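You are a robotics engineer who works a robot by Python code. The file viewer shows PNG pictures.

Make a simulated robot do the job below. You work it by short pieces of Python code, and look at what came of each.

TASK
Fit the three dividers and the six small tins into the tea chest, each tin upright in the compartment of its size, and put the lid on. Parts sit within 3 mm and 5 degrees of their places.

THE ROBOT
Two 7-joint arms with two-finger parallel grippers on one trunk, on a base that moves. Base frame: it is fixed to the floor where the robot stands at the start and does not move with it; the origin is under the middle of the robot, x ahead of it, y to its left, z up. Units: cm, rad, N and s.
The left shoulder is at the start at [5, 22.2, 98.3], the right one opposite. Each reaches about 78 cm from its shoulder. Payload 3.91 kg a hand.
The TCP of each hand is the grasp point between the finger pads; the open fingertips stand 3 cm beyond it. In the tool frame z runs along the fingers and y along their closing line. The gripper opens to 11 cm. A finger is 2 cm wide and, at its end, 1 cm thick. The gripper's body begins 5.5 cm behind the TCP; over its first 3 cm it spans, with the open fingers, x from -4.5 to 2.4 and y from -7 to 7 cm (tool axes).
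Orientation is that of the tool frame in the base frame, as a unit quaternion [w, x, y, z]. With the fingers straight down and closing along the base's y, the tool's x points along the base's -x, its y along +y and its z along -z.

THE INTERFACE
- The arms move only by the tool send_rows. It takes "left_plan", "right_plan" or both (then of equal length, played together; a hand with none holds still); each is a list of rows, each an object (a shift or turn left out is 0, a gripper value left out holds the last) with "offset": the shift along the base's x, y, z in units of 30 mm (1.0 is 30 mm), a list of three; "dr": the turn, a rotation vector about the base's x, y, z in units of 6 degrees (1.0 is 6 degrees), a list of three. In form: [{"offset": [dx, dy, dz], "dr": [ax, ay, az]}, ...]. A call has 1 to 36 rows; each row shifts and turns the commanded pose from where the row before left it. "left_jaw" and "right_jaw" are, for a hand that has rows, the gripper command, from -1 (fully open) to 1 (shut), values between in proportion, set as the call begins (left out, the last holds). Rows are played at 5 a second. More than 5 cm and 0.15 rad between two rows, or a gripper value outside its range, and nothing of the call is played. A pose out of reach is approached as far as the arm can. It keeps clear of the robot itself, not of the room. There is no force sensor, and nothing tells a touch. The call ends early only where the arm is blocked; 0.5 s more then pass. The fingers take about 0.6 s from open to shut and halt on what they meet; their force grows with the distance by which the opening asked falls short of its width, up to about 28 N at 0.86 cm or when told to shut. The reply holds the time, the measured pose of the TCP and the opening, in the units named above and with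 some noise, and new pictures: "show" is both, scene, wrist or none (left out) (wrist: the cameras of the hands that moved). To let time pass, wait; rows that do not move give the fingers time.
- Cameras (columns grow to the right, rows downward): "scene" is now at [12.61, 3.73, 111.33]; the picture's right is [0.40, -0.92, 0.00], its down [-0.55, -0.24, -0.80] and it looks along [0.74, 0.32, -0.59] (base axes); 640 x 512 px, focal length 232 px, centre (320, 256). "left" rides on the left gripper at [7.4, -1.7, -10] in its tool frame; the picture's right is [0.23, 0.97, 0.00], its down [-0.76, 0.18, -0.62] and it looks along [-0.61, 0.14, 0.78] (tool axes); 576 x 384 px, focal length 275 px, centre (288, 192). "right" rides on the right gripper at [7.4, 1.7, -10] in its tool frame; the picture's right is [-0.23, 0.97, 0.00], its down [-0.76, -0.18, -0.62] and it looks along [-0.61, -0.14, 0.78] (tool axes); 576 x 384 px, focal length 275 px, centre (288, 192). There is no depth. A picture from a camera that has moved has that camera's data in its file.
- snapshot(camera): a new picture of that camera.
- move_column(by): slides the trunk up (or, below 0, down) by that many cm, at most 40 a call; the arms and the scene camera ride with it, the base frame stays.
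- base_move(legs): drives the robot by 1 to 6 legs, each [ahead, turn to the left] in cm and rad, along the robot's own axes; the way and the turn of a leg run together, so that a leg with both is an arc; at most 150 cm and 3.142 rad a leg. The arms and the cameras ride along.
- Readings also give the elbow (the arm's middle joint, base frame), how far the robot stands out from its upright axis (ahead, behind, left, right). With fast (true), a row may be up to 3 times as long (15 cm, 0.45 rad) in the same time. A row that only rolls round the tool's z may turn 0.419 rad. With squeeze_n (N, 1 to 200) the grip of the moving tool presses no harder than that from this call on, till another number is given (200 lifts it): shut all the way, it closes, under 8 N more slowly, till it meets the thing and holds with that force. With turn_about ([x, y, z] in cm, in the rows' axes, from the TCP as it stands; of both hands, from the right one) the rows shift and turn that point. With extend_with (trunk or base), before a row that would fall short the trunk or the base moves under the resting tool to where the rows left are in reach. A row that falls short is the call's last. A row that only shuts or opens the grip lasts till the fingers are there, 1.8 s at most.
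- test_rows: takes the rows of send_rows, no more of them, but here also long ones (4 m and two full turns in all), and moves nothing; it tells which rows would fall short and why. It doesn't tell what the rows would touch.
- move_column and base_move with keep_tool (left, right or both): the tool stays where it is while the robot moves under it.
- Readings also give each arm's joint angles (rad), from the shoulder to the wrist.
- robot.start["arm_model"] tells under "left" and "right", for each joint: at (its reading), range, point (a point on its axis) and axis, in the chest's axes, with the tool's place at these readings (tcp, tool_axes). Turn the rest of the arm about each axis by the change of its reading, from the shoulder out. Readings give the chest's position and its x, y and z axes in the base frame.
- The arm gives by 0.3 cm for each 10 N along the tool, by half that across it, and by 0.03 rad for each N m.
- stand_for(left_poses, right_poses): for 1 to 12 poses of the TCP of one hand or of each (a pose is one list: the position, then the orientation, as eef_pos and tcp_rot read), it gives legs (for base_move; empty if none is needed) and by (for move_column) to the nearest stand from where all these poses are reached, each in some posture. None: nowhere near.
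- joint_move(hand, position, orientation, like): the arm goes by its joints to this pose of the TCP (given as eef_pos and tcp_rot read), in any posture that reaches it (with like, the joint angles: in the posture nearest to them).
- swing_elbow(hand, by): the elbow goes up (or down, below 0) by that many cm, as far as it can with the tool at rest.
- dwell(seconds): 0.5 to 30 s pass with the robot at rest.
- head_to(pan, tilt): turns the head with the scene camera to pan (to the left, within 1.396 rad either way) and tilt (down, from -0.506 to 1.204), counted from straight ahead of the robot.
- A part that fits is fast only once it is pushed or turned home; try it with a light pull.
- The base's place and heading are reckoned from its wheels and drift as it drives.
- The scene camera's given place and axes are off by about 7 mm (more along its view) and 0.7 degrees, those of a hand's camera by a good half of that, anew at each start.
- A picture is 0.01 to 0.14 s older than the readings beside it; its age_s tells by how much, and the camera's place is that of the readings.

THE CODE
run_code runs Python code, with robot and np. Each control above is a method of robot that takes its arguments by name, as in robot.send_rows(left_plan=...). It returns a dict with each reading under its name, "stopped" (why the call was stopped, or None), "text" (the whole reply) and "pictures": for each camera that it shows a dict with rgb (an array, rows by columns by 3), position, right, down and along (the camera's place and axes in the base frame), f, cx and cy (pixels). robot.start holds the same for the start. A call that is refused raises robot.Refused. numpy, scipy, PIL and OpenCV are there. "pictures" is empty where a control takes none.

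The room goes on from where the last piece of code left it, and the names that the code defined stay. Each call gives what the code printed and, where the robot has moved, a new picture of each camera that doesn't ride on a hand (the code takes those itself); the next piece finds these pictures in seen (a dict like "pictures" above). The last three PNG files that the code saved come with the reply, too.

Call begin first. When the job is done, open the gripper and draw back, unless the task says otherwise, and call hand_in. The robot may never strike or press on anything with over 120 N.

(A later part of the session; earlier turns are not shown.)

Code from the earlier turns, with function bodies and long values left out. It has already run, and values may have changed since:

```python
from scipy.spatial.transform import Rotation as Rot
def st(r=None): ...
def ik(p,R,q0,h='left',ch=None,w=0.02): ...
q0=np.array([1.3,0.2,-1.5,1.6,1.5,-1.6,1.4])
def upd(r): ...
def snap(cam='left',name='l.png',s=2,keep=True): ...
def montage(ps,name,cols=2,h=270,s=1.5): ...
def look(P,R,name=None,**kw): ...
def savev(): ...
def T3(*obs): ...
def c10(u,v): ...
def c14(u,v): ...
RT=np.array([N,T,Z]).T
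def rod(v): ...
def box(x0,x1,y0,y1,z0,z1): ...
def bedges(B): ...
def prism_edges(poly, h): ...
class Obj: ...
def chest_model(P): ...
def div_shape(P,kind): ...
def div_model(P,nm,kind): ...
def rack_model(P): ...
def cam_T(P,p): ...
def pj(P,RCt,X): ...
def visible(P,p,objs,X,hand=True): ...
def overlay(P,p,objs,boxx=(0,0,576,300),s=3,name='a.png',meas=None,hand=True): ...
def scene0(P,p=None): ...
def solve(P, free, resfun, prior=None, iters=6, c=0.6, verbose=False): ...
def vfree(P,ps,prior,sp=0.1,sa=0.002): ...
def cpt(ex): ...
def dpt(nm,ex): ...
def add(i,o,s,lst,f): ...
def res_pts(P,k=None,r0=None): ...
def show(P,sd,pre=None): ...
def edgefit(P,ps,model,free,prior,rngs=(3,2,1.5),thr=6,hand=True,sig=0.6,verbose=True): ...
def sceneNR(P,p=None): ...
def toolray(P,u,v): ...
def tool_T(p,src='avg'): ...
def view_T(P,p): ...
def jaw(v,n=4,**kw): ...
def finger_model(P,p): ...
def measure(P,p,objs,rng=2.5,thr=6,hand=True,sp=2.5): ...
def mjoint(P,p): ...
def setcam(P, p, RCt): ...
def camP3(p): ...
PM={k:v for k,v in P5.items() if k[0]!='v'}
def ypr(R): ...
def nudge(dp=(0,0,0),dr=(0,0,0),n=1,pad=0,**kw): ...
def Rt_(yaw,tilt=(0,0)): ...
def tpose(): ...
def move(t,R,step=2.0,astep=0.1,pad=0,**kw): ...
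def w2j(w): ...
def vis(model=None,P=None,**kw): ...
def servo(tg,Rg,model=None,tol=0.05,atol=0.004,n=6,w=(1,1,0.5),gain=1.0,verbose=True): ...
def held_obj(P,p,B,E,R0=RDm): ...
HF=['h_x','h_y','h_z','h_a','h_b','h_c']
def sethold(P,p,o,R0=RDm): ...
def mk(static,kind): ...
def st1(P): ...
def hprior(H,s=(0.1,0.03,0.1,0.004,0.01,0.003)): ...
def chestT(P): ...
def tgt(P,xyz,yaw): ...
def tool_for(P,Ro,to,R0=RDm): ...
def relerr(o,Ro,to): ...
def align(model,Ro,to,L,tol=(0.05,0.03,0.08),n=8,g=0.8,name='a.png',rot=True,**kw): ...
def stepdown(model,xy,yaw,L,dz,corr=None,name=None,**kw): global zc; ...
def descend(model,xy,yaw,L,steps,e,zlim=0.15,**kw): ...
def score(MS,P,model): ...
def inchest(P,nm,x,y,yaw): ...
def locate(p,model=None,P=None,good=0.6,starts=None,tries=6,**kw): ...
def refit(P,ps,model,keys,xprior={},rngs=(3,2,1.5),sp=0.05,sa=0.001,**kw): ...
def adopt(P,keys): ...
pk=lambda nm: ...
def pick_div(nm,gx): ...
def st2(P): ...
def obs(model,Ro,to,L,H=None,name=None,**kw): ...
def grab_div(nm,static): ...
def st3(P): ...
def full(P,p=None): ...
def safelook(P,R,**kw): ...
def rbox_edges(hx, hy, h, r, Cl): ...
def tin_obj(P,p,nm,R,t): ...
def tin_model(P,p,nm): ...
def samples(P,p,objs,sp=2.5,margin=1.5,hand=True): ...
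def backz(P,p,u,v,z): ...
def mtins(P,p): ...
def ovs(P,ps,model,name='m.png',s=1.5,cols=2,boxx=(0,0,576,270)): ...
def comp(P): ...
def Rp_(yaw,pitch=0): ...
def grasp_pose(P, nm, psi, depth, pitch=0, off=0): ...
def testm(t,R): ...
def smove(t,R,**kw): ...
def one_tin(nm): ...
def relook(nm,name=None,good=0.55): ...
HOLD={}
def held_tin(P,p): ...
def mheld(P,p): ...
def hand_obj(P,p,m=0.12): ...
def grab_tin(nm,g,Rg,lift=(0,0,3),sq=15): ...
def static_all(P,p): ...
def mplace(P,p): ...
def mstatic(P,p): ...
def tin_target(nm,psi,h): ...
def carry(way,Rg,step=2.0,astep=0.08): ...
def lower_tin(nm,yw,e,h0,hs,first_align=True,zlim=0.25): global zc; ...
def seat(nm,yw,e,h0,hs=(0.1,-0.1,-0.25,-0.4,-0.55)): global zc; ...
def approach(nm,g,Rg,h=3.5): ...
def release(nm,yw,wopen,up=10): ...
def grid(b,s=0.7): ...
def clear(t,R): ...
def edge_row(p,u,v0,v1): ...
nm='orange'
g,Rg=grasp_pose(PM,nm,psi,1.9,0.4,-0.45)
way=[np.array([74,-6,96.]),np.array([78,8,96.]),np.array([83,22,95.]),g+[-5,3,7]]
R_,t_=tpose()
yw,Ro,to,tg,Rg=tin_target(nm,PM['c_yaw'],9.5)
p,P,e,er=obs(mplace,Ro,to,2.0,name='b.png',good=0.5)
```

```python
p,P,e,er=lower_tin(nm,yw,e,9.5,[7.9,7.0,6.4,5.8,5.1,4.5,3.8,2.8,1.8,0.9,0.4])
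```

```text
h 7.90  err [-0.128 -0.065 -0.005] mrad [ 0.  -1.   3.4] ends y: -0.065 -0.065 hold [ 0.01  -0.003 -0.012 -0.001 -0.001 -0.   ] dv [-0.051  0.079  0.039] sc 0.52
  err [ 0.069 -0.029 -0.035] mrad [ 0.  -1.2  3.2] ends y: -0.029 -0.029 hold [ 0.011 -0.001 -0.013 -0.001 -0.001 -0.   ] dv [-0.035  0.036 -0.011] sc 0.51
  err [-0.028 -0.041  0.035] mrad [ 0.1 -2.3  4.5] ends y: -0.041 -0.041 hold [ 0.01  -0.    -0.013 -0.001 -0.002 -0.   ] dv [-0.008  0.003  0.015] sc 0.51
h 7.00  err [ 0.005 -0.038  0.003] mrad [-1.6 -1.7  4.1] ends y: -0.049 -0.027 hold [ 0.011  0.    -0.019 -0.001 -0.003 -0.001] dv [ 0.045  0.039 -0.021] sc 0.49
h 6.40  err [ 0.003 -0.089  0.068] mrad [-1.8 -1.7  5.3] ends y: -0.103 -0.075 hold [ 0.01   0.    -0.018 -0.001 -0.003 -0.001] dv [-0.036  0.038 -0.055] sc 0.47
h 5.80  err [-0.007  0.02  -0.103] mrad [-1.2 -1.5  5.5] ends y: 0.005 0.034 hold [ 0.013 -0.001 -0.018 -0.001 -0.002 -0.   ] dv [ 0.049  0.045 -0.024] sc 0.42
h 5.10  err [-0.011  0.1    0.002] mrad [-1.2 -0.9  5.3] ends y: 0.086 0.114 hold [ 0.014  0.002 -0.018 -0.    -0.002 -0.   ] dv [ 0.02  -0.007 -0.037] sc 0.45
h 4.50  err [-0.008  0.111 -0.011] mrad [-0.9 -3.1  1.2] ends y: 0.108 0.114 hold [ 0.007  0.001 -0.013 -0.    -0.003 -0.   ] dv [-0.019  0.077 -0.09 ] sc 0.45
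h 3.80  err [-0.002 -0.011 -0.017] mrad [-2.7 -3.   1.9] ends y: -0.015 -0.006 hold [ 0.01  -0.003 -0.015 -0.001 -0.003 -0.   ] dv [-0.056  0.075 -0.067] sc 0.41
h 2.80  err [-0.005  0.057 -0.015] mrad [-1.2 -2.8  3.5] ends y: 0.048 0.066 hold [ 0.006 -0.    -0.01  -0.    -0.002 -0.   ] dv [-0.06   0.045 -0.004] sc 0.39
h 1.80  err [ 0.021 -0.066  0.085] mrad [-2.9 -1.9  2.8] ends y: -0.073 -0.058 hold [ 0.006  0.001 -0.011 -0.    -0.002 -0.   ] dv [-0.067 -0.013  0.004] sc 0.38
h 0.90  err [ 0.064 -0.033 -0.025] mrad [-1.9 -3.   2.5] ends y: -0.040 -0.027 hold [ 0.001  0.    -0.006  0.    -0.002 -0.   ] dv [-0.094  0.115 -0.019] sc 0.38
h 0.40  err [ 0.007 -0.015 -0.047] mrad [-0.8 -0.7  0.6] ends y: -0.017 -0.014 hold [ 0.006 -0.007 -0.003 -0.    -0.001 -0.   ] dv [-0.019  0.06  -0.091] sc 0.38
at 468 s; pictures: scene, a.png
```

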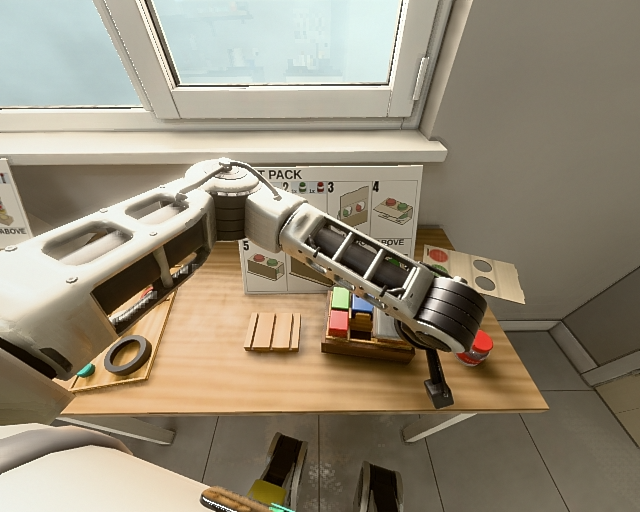

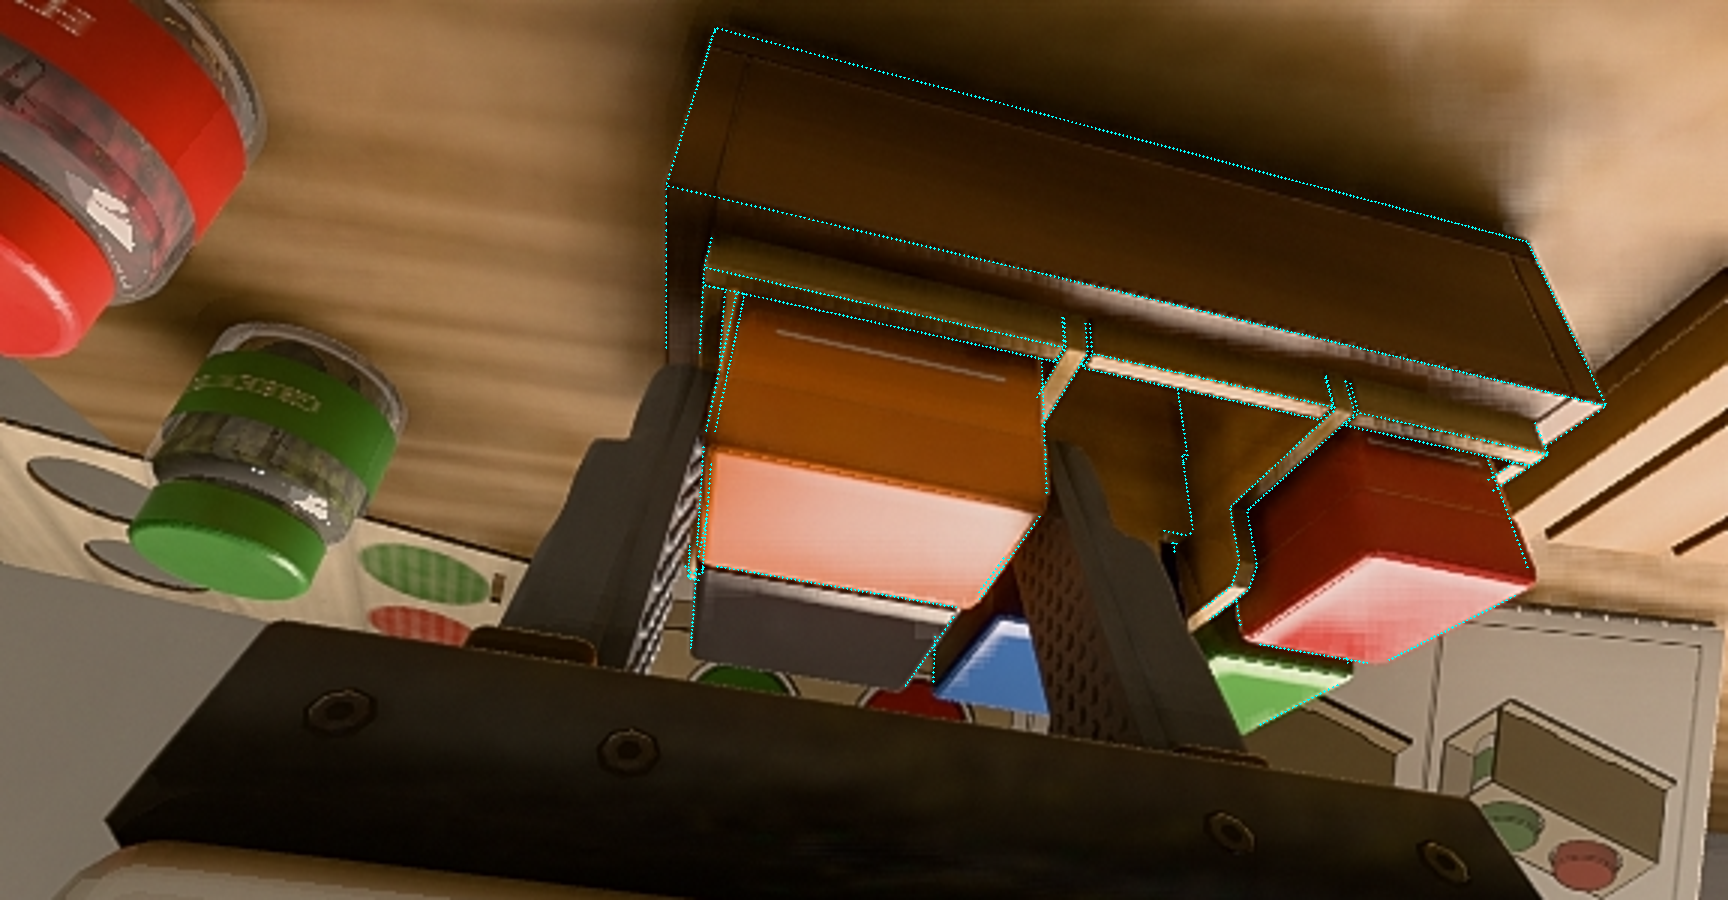

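```python
p,P,e,hh=seat(nm,yw,e,0.4)
assert hh<0.15
nudge((0,0,0.15),pad=1); release(nm,yw,6.9)
nm='yellow'; psi=PM['yellow_yaw']; g,Rg=grasp_pose(PM,nm,psi,2.2,0.5,0.3); print(g,psi,clear(g,Rg),clear(g+[0,0,3.8],Rg),clear(g+[-4,-2,7],Rg))
jaw(w2j(6.5),n=2)
carry([np.array([73,-10,97.]),np.array([80,5,97.]),np.array([86,25,96.]),g+[-4,-2,7]],Rg); upd(robot.dwell(seconds=0.5)); p,P=relook(nm,'a.png'); print(testm(g+[0,0,3.8],Rg),testm(g,Rg))
```

```text
err [-0.078 -0.032  0.015] mrad [-1.1 -1.7  1.1] ends y: -0.035 -0.029 hold [-0.     0.002 -0.006  0.    -0.001 -0.   ] dv [-0.059  0.094 -0.003] sc 0.39
   height 0.115
  err [-0.09  -0.037  0.148] mrad [-4.9 -0.5  1.9] ends y: -0.042 -0.032 hold [ 0.001  0.001 -0.008  0.    -0.002 -0.   ] dv [-0.013  0.128 -0.06 ] sc 0.39
   height 0.048
  err [-0.095 -0.024  0.292] mrad [-8.9  1.5  0.5] ends y: -0.026 -0.023 hold [-0.004  0.001 -0.01  -0.    -0.002 -0.   ] dv [-0.035  0.034 -0.033] sc 0.40
   height 0.042
open 6.86
placed (array([-0.039, -0.09 ,  0.019]), array([0.   , 0.   , 0.004])) sc 0.43
[97.042 47.875 83.99 ] 0.03543340368018628 [ 7.7  8.7 30.3  7.1] [ 7.7  7.  30.4  7.1] [11.7 10.4 28.6  9.4]
time 484.0; left_eef_pos [75.33, 71.26, 91.02]; left_tcp_rot [0.246, -0.162, 0.955, 0.043]; left_grip_width 6.58; left_joint angles [1.388, 1.545, -1.573, 1.19, 1.67, -0.894, -0.073]; left_elbow [41.22, 55.57, 112.6]; robot x, y, heading [34.97, 3.15, 0.033]; chest position [35.17, 3.22, 113.09]; 
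   yellow [ 0.039  0.104 -0.002] sc 0.67
every row is in reach every row is in reach
at 484 s; pictures: scene, b.png, a.png
```

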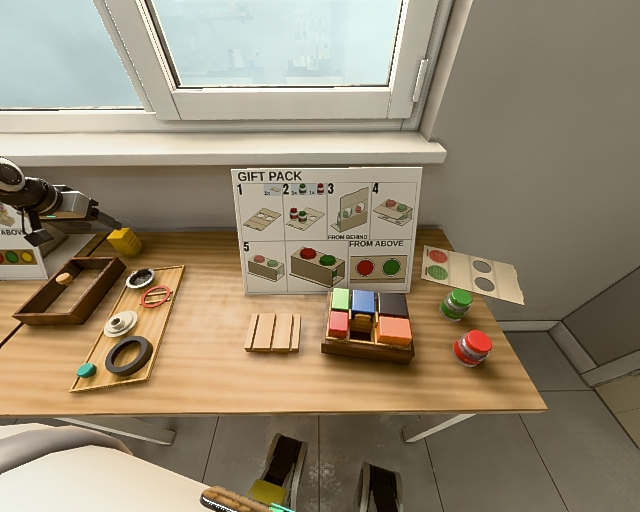

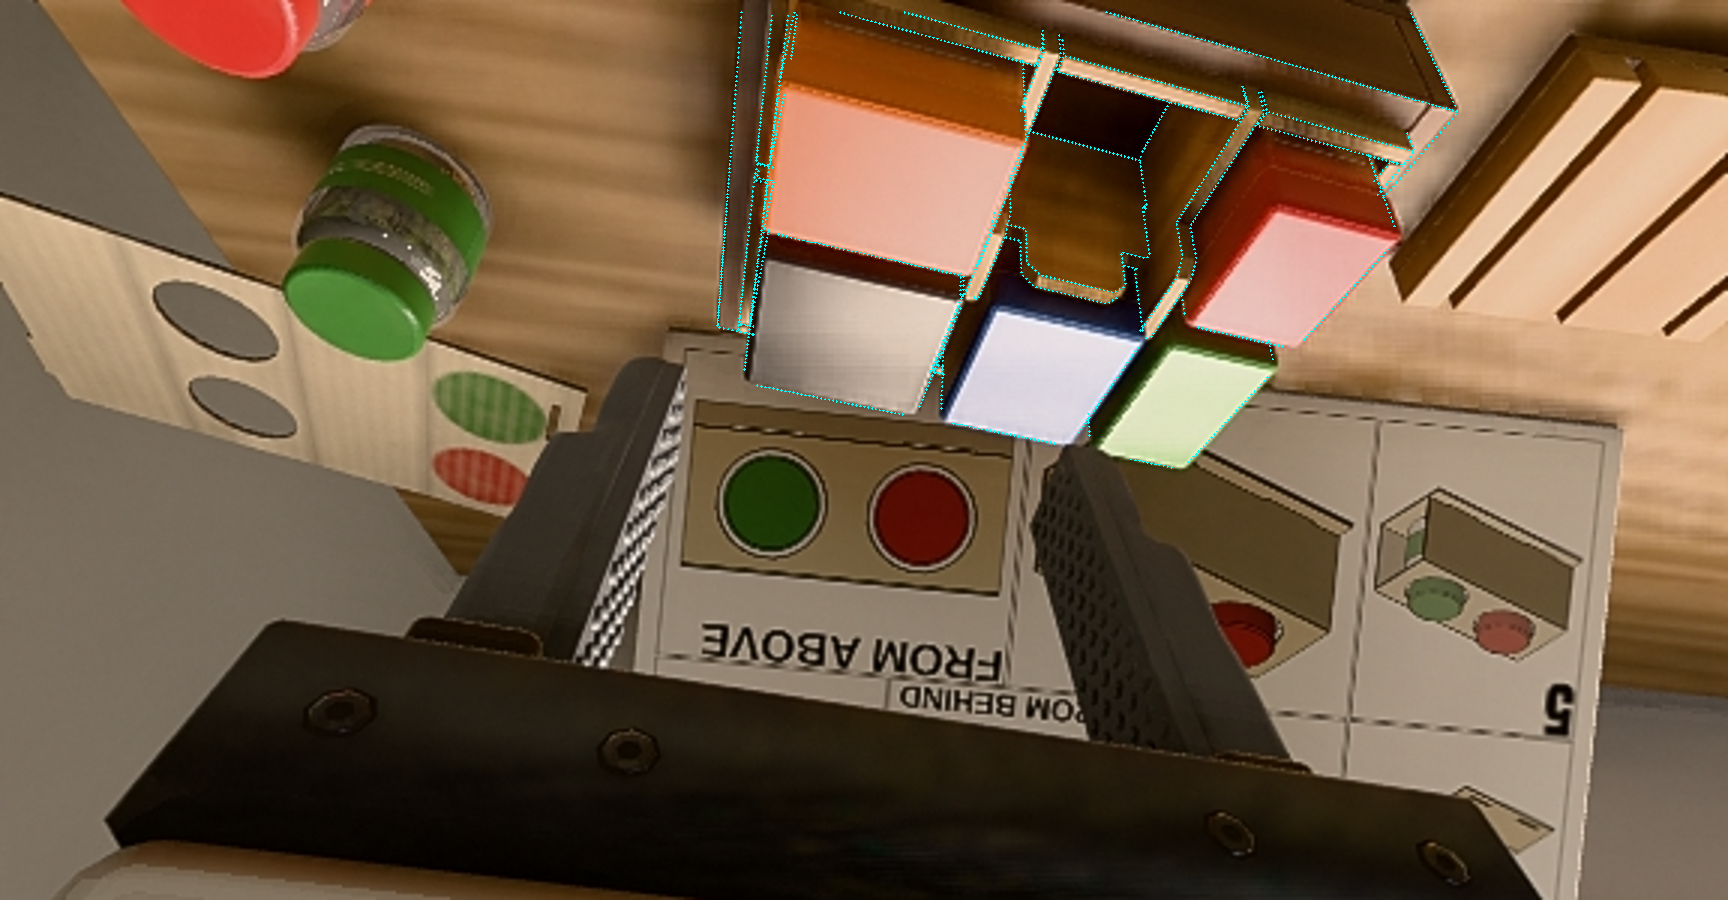

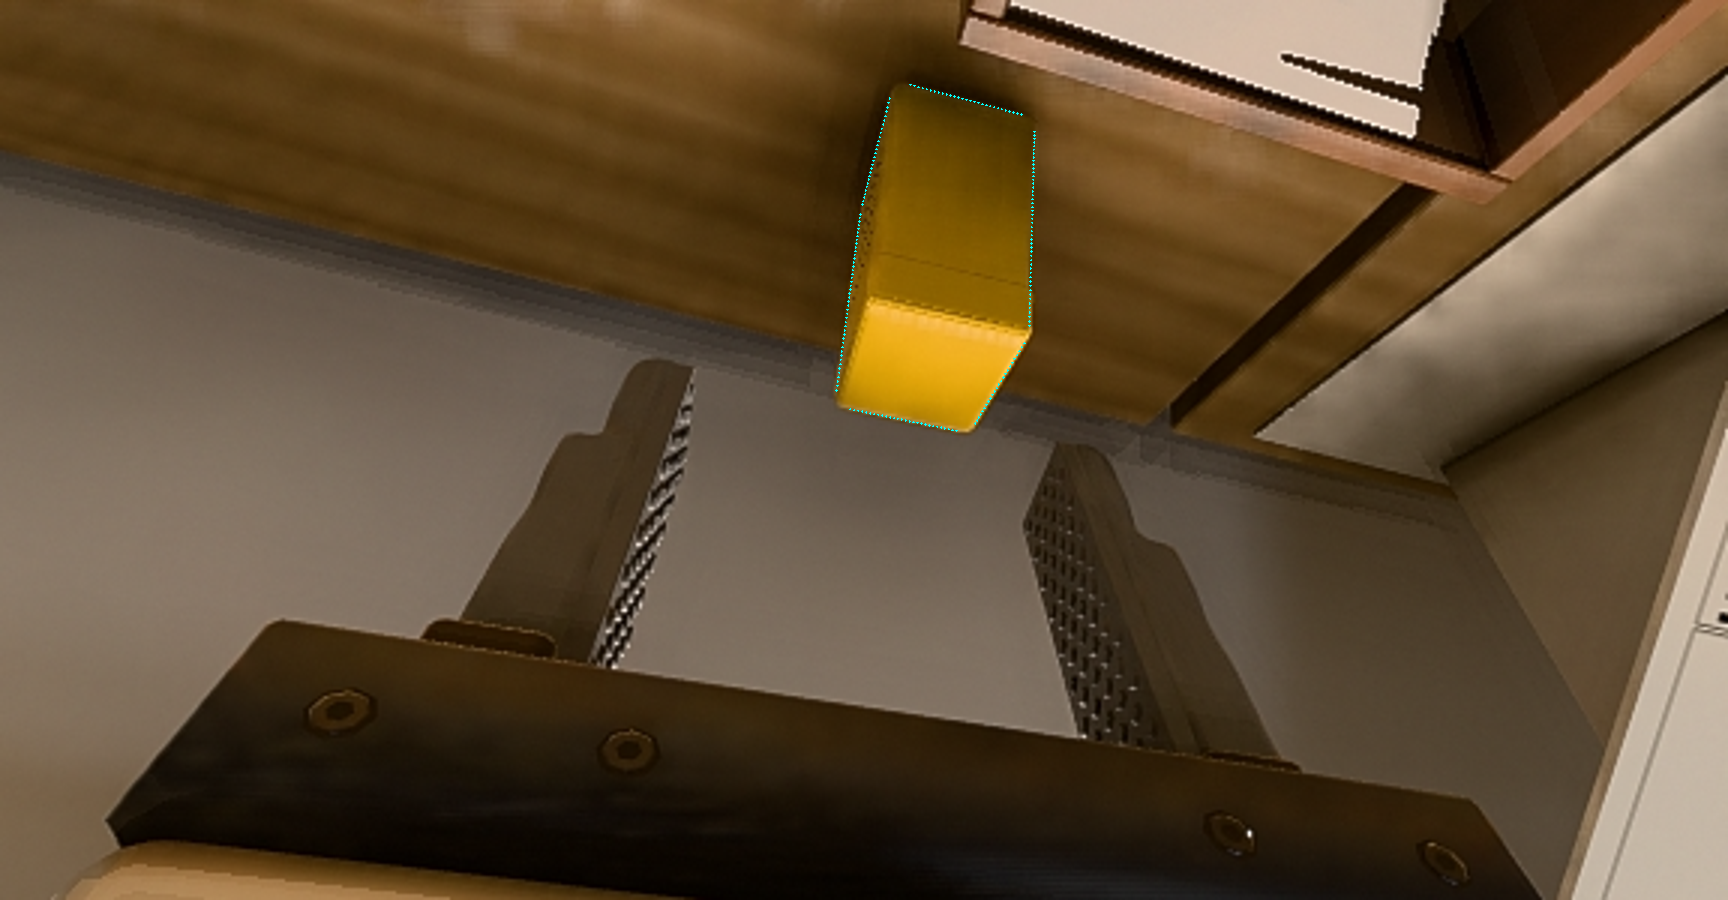

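```python
approach(nm,g,Rg,h=3.8); p=grab_tin(nm,g,Rg,lift=(0,-0.3,3.0))
R_,t_=tpose(); smove([95,46,93],R_); smove([88,34,95],R_)
Ro=rod([0,0,-0.9]);to=np.array([78.5,18.5,PM['T_z']]); tg,Rg=tool_for(PM,Ro,to,HOLD['R0']); print(tg,ypr(Rg),clear(tg,Rg),clear(tg+[0,0,8],Rg))
carry([tg+[0,0,8]],Rg); print(testm(tg,Rg)); p=snap(name='b.png')
```

```text
yellow [0.024 0.081 0.008] sc 0.63
   yellow [0.013 0.055 0.014] sc 0.46
grip 4.07
hold [2.782 0.    7.549]
h_x=2.834(0.015), h_y=-0.014(0.013), h_z=7.563(0.018), h_a=0.002(0.003), h_b=0.004(0.007), h_c=-0.002(0.003)
sc 0.6621370160656195 grip 4.07
[77.769 19.416 84.104] [-0.394 -0.315 -0.901] [23.3 21.9  9.1 34.3] [23.3 21.  11.7 35.9]
time 496.9; left_eef_pos [68.8, 41.32, 92.12]; left_tcp_rot [0.237, 0.291, 0.924, -0.076]; left_grip_width 4.07; left_joint angles [1.255, 1.787, -1.454, 2.187, 1.662, -0.89, -0.298]; left_elbow [34.55, 54.96, 114.05]; robot x, y, heading [34.97, 3.16, 0.033]; chest position [35.19, 3.32, 112.73]; 
every row is in reach
at 497 s; pictures: scene, a.png, b.png
```

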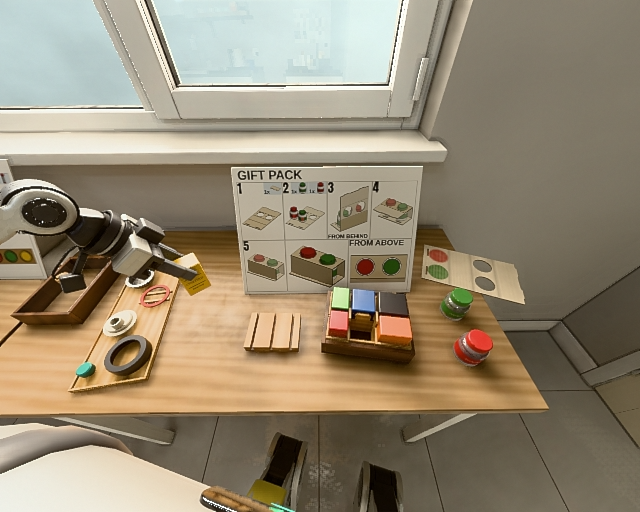

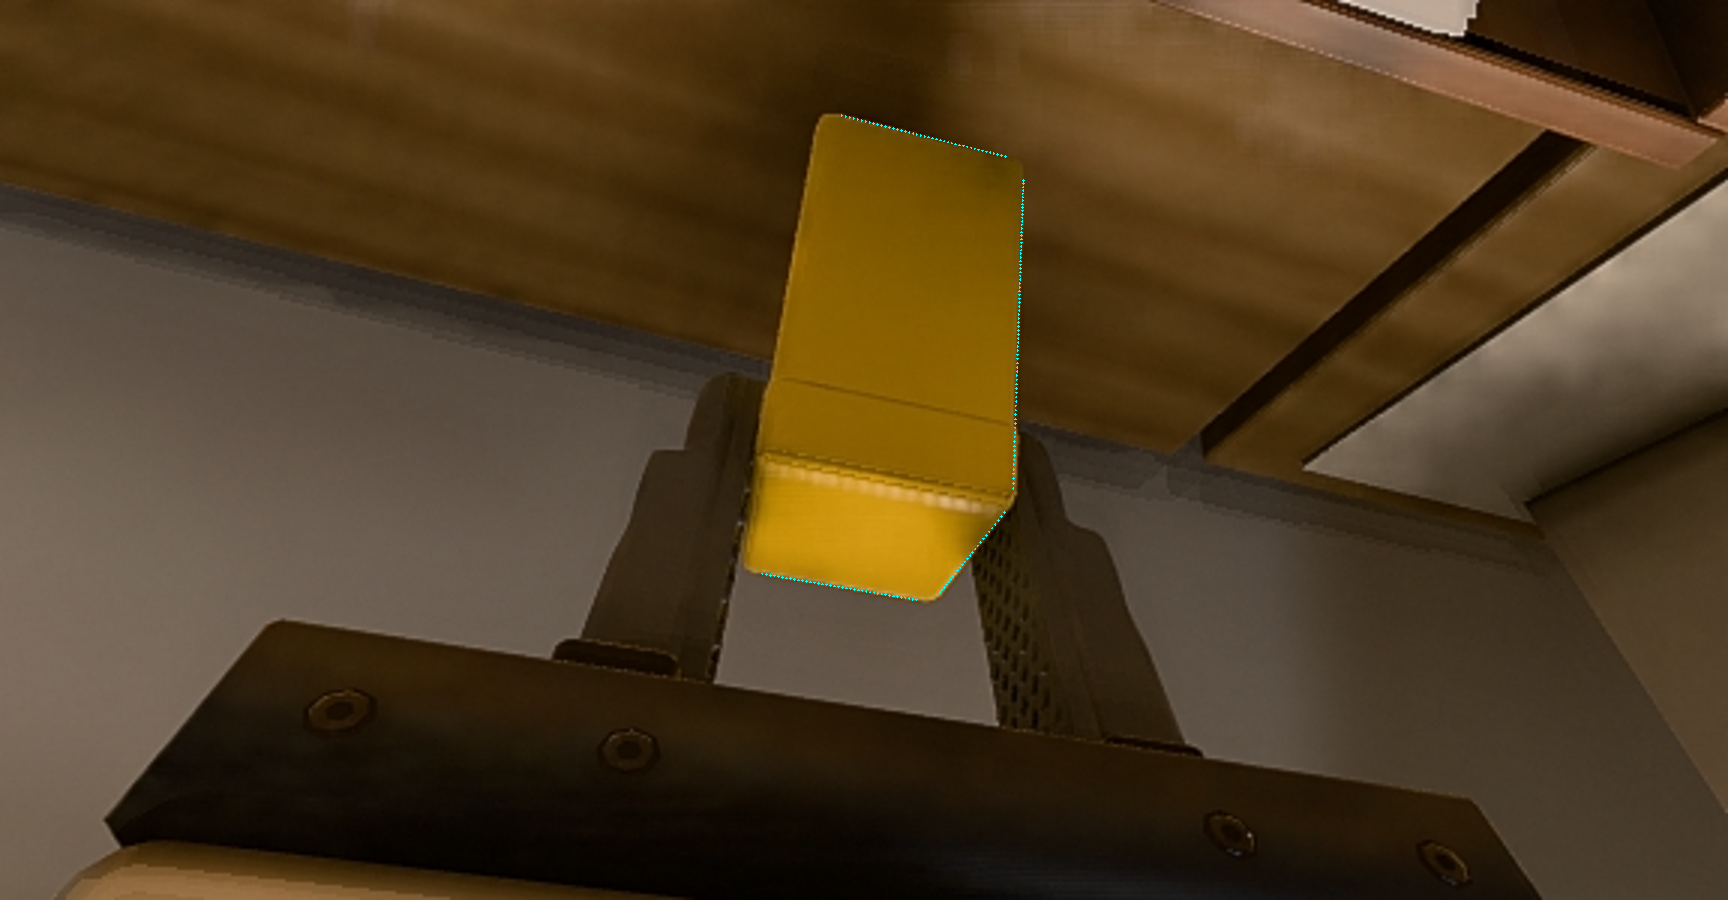

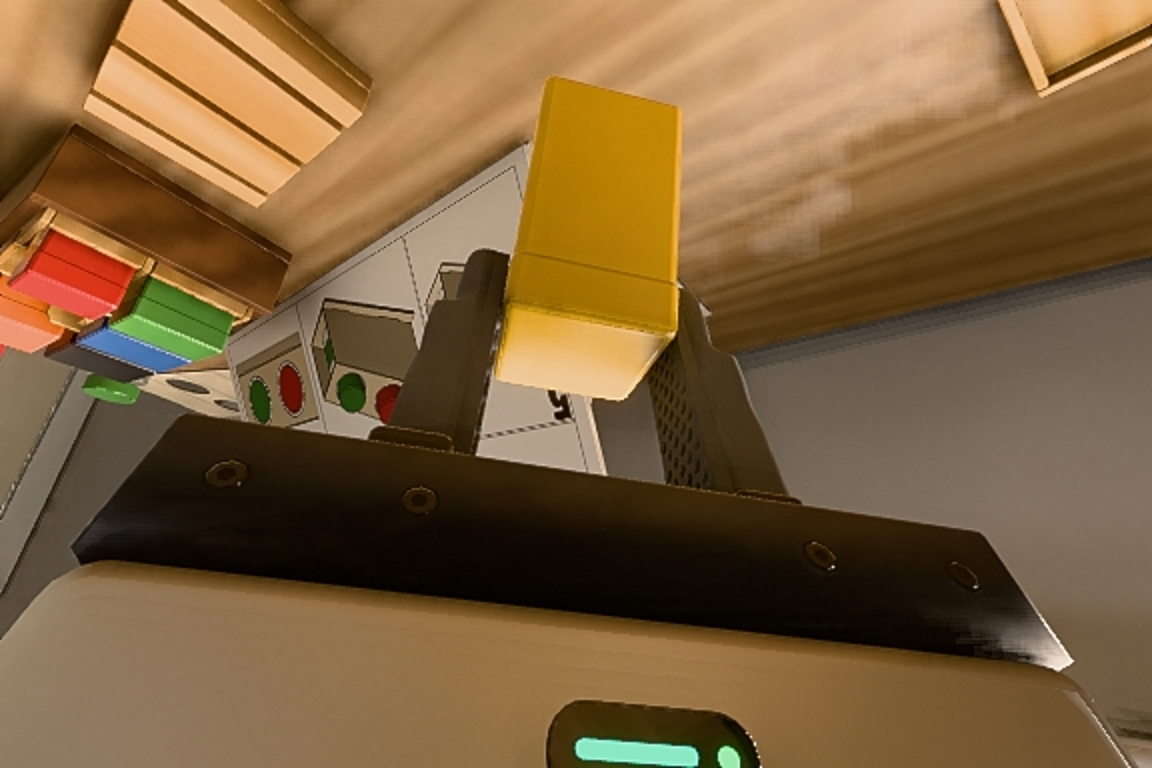

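```python
smove(tg+[0,0,0.6],Rg,step=1.0,pad=1); print(tpose()[1]-tg)
z0=tpose()[1][2]; cmd=z0
for i in range(6):
    nudge((0,0,-0.2),pad=1); cmd-=0.2; z=tpose()[1][2]; print('%.2f %.2f'%(cmd-tg[2],z-tg[2]))
    if z-cmd>0.17 and z-tg[2]<0.2: break
print(jaw(w2j(6.5),n=6)); nudge((0,0,4),n=4); nudge((0,0,4),n=2,pad=1)
PM.update(yellow_n=to[0],yellow_t=to[1],yellow_yaw=-0.9)
p1,P=relook(nm); adopt(P,['yellow_n','yellow_t','yellow_yaw'])
psi=PM['yellow_yaw']+np.pi/2; g,Rg=grasp_pose(PM,nm,psi,0.85)
jaw(w2j(6.6),n=1); smove(g+[0,0,6],Rg,pad=2); p2,P=relook(nm,'a.png')
P=refit(P,[p1,p2],one_tin(nm),['yellow_n','yellow_t','yellow_yaw','T_z'],thr=5)
```

```text
[ 0.06  -0.034  0.476]
0.28 0.20
0.08 0.09
-0.12 0.01
-0.32 0.01
6.49
   yellow [-0.025 -0.042  0.02 ] sc 0.66
   yellow [ 0.093  0.092 -0.016] sc 0.68
rng 3 n 117 of 118 med|r| 0.114 inl 0.91
rng 2 n 117 of 117 med|r| 0.122 inl 0.92
rng 1.5 n 116 of 117 med|r| 0.121 inl 0.95
yellow_n=78.514(0.044), yellow_t=18.502(0.040), yellow_yaw=-0.894(0.005), T_z=76.147(0.053)
scores [np.float64(0.69), np.float64(0.7)]
at 510 s; pictures: scene, a.png
```

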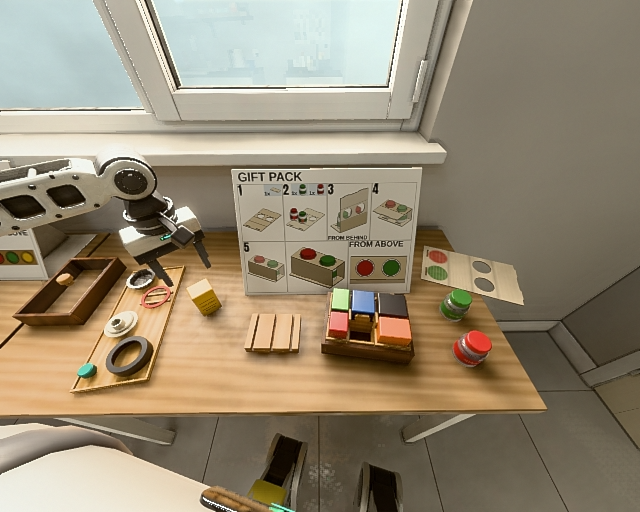

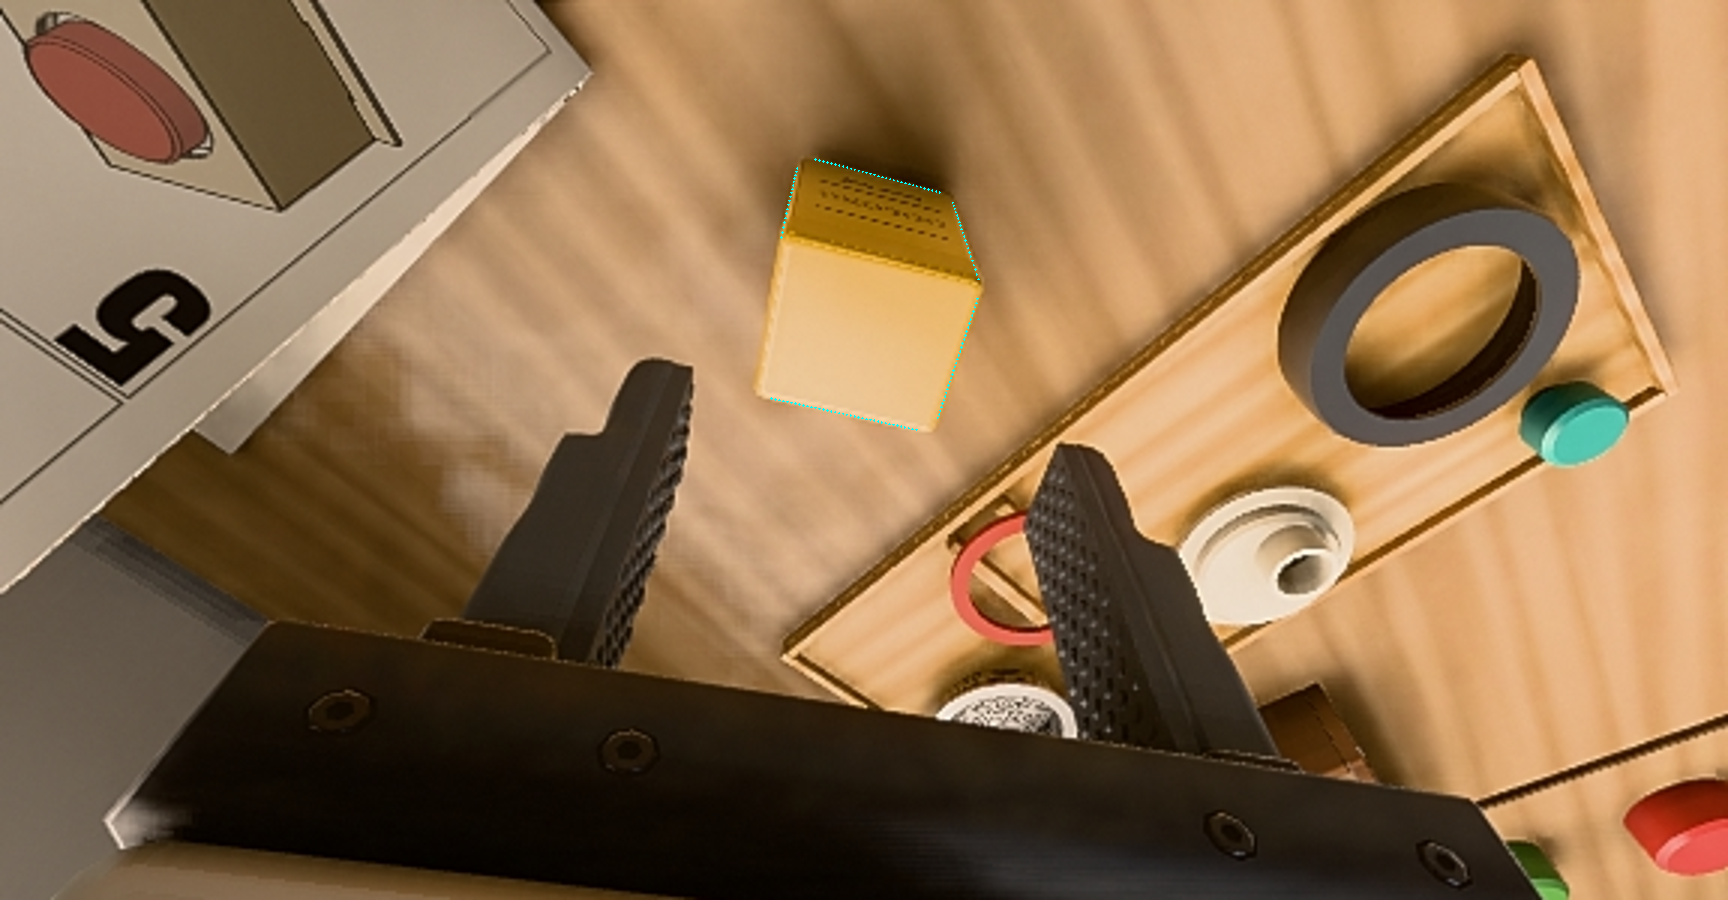

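```python
adopt(P,['yellow_n','yellow_t','yellow_yaw']); psi=PM['yellow_yaw']+np.pi/2; g,Rg=grasp_pose(PM,nm,psi,0.9)
approach(nm,g,Rg,h=2.2); p=grab_tin(nm,g,Rg,lift=(0,0,0.6),sq=20)
upd(robot.dwell(seconds=5)); p=snap(name=None)
P,sd,MS=edgefit(dict(PM),[p],mheld,HF,hprior(PM,(0.1,0.05,0.1,0.003,0.01,0.003)),rngs=(3,2,1.5),thr=5,verbose=False); show(P,sd); print(p['grip'],'depth',PM['T_h']-(P['h_z']-2.93))
overlay(P,p,mheld(P,p),(180,30,420,230),6,name='a.png')
```

```text
yellow [ 0.     0.015 -0.004] sc 0.58
   yellow [ 0.037  0.057 -0.005] sc 0.66
grip 4.63
hold [0.006 0.    9.637]
h_x=0.013(0.012), h_y=0.001(0.014), h_z=9.624(0.027), h_a=0.001(0.002), h_b=-0.001(0.003), h_c=0.000(0.003)
sc 0.7306604552627756 grip 4.63
h_x=0.017(0.013), h_y=-0.005(0.014), h_z=9.610(0.035), h_a=0.002(0.002), h_b=-0.002(0.004), h_c=0.001(0.003)
4.63 depth 0.8242707295291156
at 520 s; pictures: scene, a.png
```

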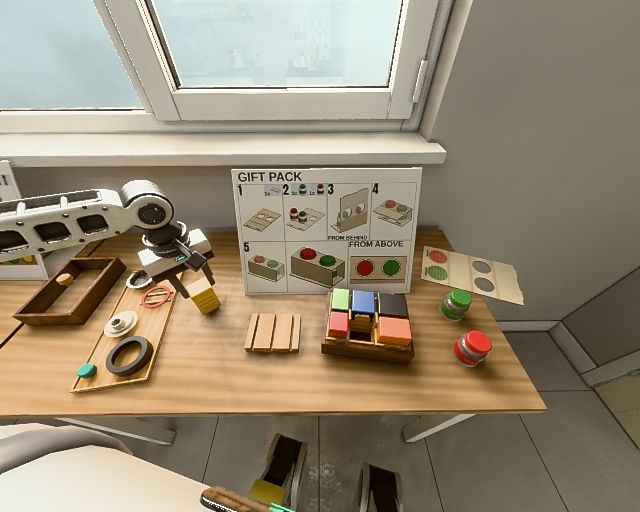

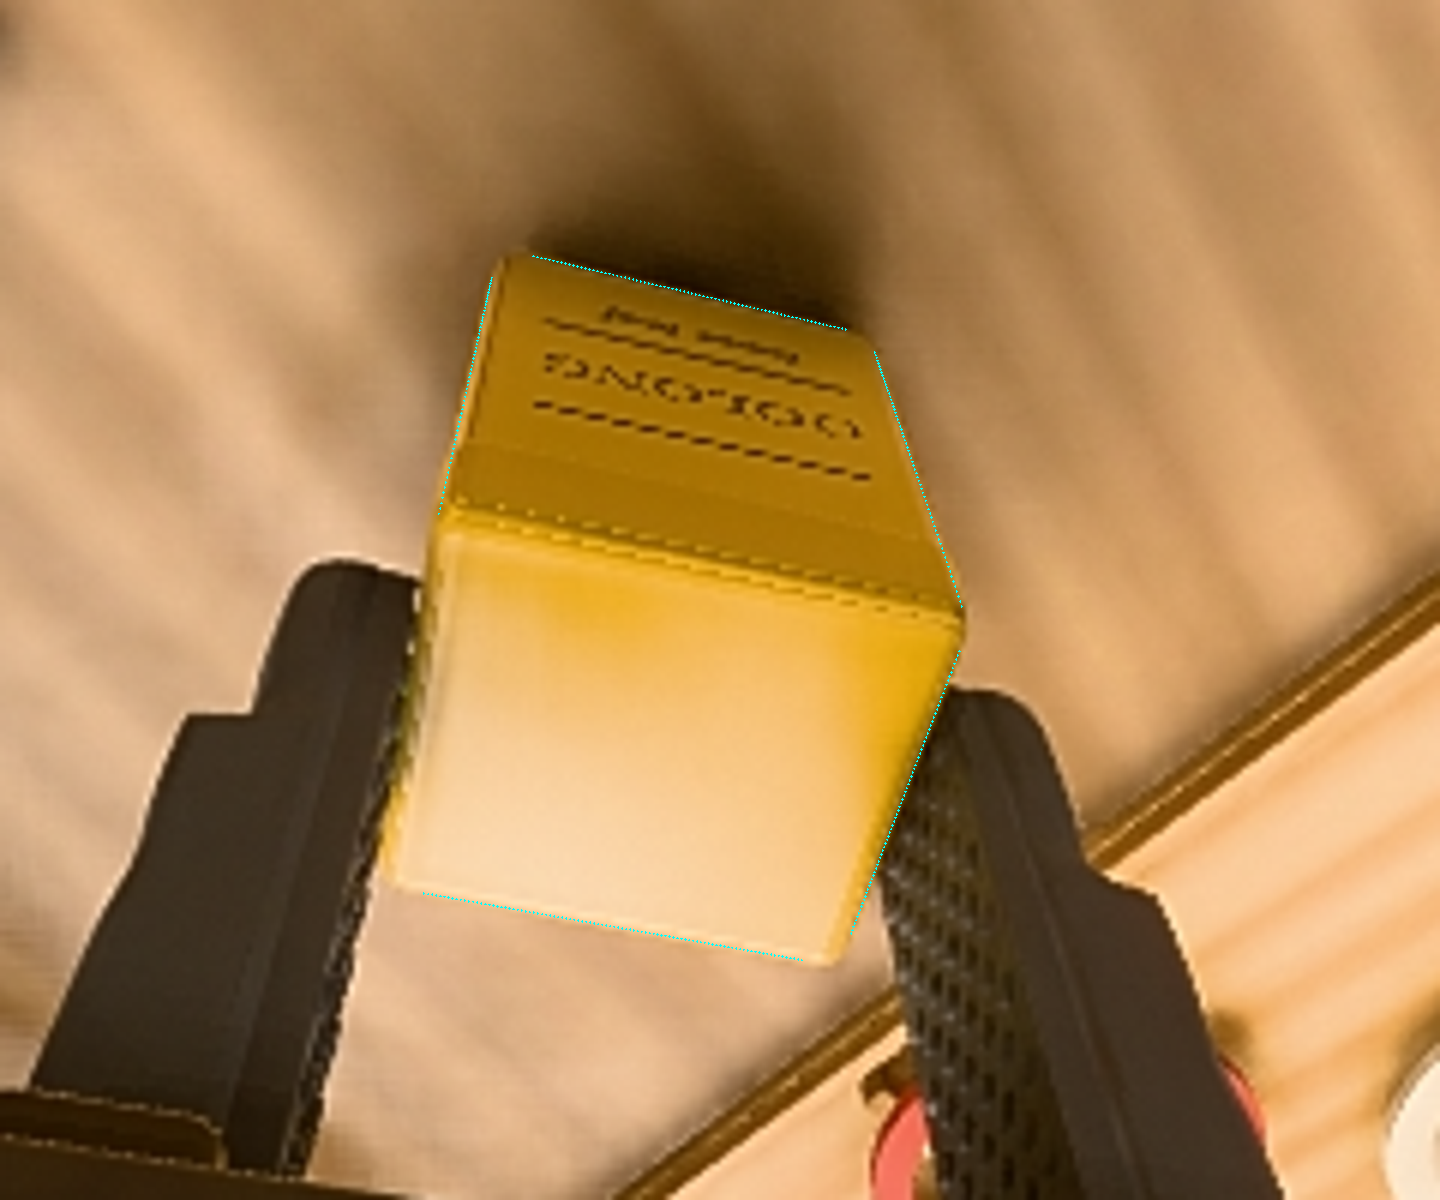

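```python
yw,Ro,to,tg,Rg=tin_target(nm,PM['c_yaw'],9.5); print(tg,ypr(Rg))
R_,t_=tpose(); smove([t_[0],t_[1],97],R_,step=1.2)
carry([np.array(w_) for w_ in [(75,2,97),(tg[0],tg[1],97)]],Rg,step=1.5)
smove(tg,Rg,pad=2)
p,P,e,er=obs(mplace,Ro,to,2.0,name='b.png',good=0.5)
assert P['score']>0.4 and np.abs(e).max()<0.4
p,P,e,er=lower_tin(nm,yw,e,9.5,[7.9,7.0,6.4,5.8,5.1,4.5,3.8,2.8,1.9,1.4])
```

```text
[ 68.692 -16.929  96.205] [ 0.001 -0.002 -0.144]
time 528.3; left_eef_pos [70.55, 3.89, 97.2]; left_tcp_rot [0.001, -0.077, 0.997, -0.001]; left_grip_width 4.63; left_joint angles [1.489, 0.258, -1.388, 1.873, 1.538, -1.745, 1.724]; left_elbow [68.88, 32.51, 111.18]; robot x, y, heading [34.97, 3.15, 0.033]; chest position [35.24, 3.14, 113.15]; 
  err [ 0.123  0.022 -0.199] mrad [-3.4 -5.2  1.4] ends y: 0.019 0.025 hold [ 0.008  0.006 -0.009  0.     0.006  0.   ] dv [-0.056  0.019 -0.069] sc 0.46
h 7.90  err [ 0.047  0.061 -0.158] mrad [-6.  -5.5  2. ] ends y: 0.061 0.061 hold [ 0.009  0.01  -0.011  0.     0.006  0.   ] dv [-0.021 -0.033 -0.102] sc 0.37
  err [-0.085  0.026 -0.055] mrad [-3.9  3.4  2.2] ends y: 0.026 0.026 hold [ 0.007  0.009 -0.008  0.     0.004  0.   ] dv [ 0.099 -0.004 -0.057] sc 0.34
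  err [-0.022 -0.09   0.106] mrad [-3.1  3.2  2.2] ends y: -0.090 -0.090 hold [ 0.008  0.01  -0.008  0.     0.004  0.   ] dv [-0.154  0.015 -0.013] sc 0.31
  err [ 0.005 -0.069 -0.043] mrad [-5.8  4.2  2.1] ends y: -0.069 -0.069 hold [ 0.009  0.01  -0.011  0.     0.007  0.   ] dv [-0.026 -0.029 -0.09 ] sc 0.36
  err [-0.034  0.159 -0.025] mrad [5.  4.9 1.9] ends y: 0.159 0.159 hold [ 0.009  0.01  -0.01   0.     0.006  0.   ] dv [ 0.     0.023 -0.057] sc 0.34
not within tolerance
h 7.00  err [-0.121 -0.026  0.041] mrad [3.3 4.8 1.8] ends y: -0.031 -0.021 hold [ 0.009  0.009 -0.011  0.     0.006  0.   ] dv [-0.063 -0.032 -0.039] sc 0.31
h 6.40  err [-0.042  0.026  0.033] mrad [4.6 5.1 2.2] ends y: 0.020 0.032 hold [ 0.01   0.012 -0.012 -0.     0.006  0.   ] dv [-0.089 -0.061 -0.071] sc 0.32
h 5.80  err [ 0.044 -0.011 -0.055] mrad [5.7 3.8 1.6] ends y: -0.015 -0.007 hold [ 0.012  0.014 -0.013 -0.     0.005  0.   ] dv [0.01  0.062 0.028] sc 0.32
h 5.10  err [0.057 0.039 0.046] mrad [5.6 3.2 2.5] ends y: 0.032 0.045 hold [ 0.012  0.013 -0.013  0.     0.005  0.   ] dv [-0.084  0.009  0.047] sc 0.32
h 4.50  err [-0.03  -0.     0.029] mrad [5.3 4.6 1.6] ends y: -0.005 0.004 hold [ 0.011  0.014 -0.015 -0.     0.005  0.   ] dv [-0.01  -0.004  0.024] sc 0.34
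h 3.80  err [-0.052  0.015  0.001] mrad [6.4 2.3 2.4] ends y: 0.009 0.022 hold [-0.002  0.015 -0.013 -0.     0.004  0.   ] dv [ 0.022 -0.012 -0.017] sc 0.29
HALT
at 537 s; pictures: scene, b.png, a.png
```

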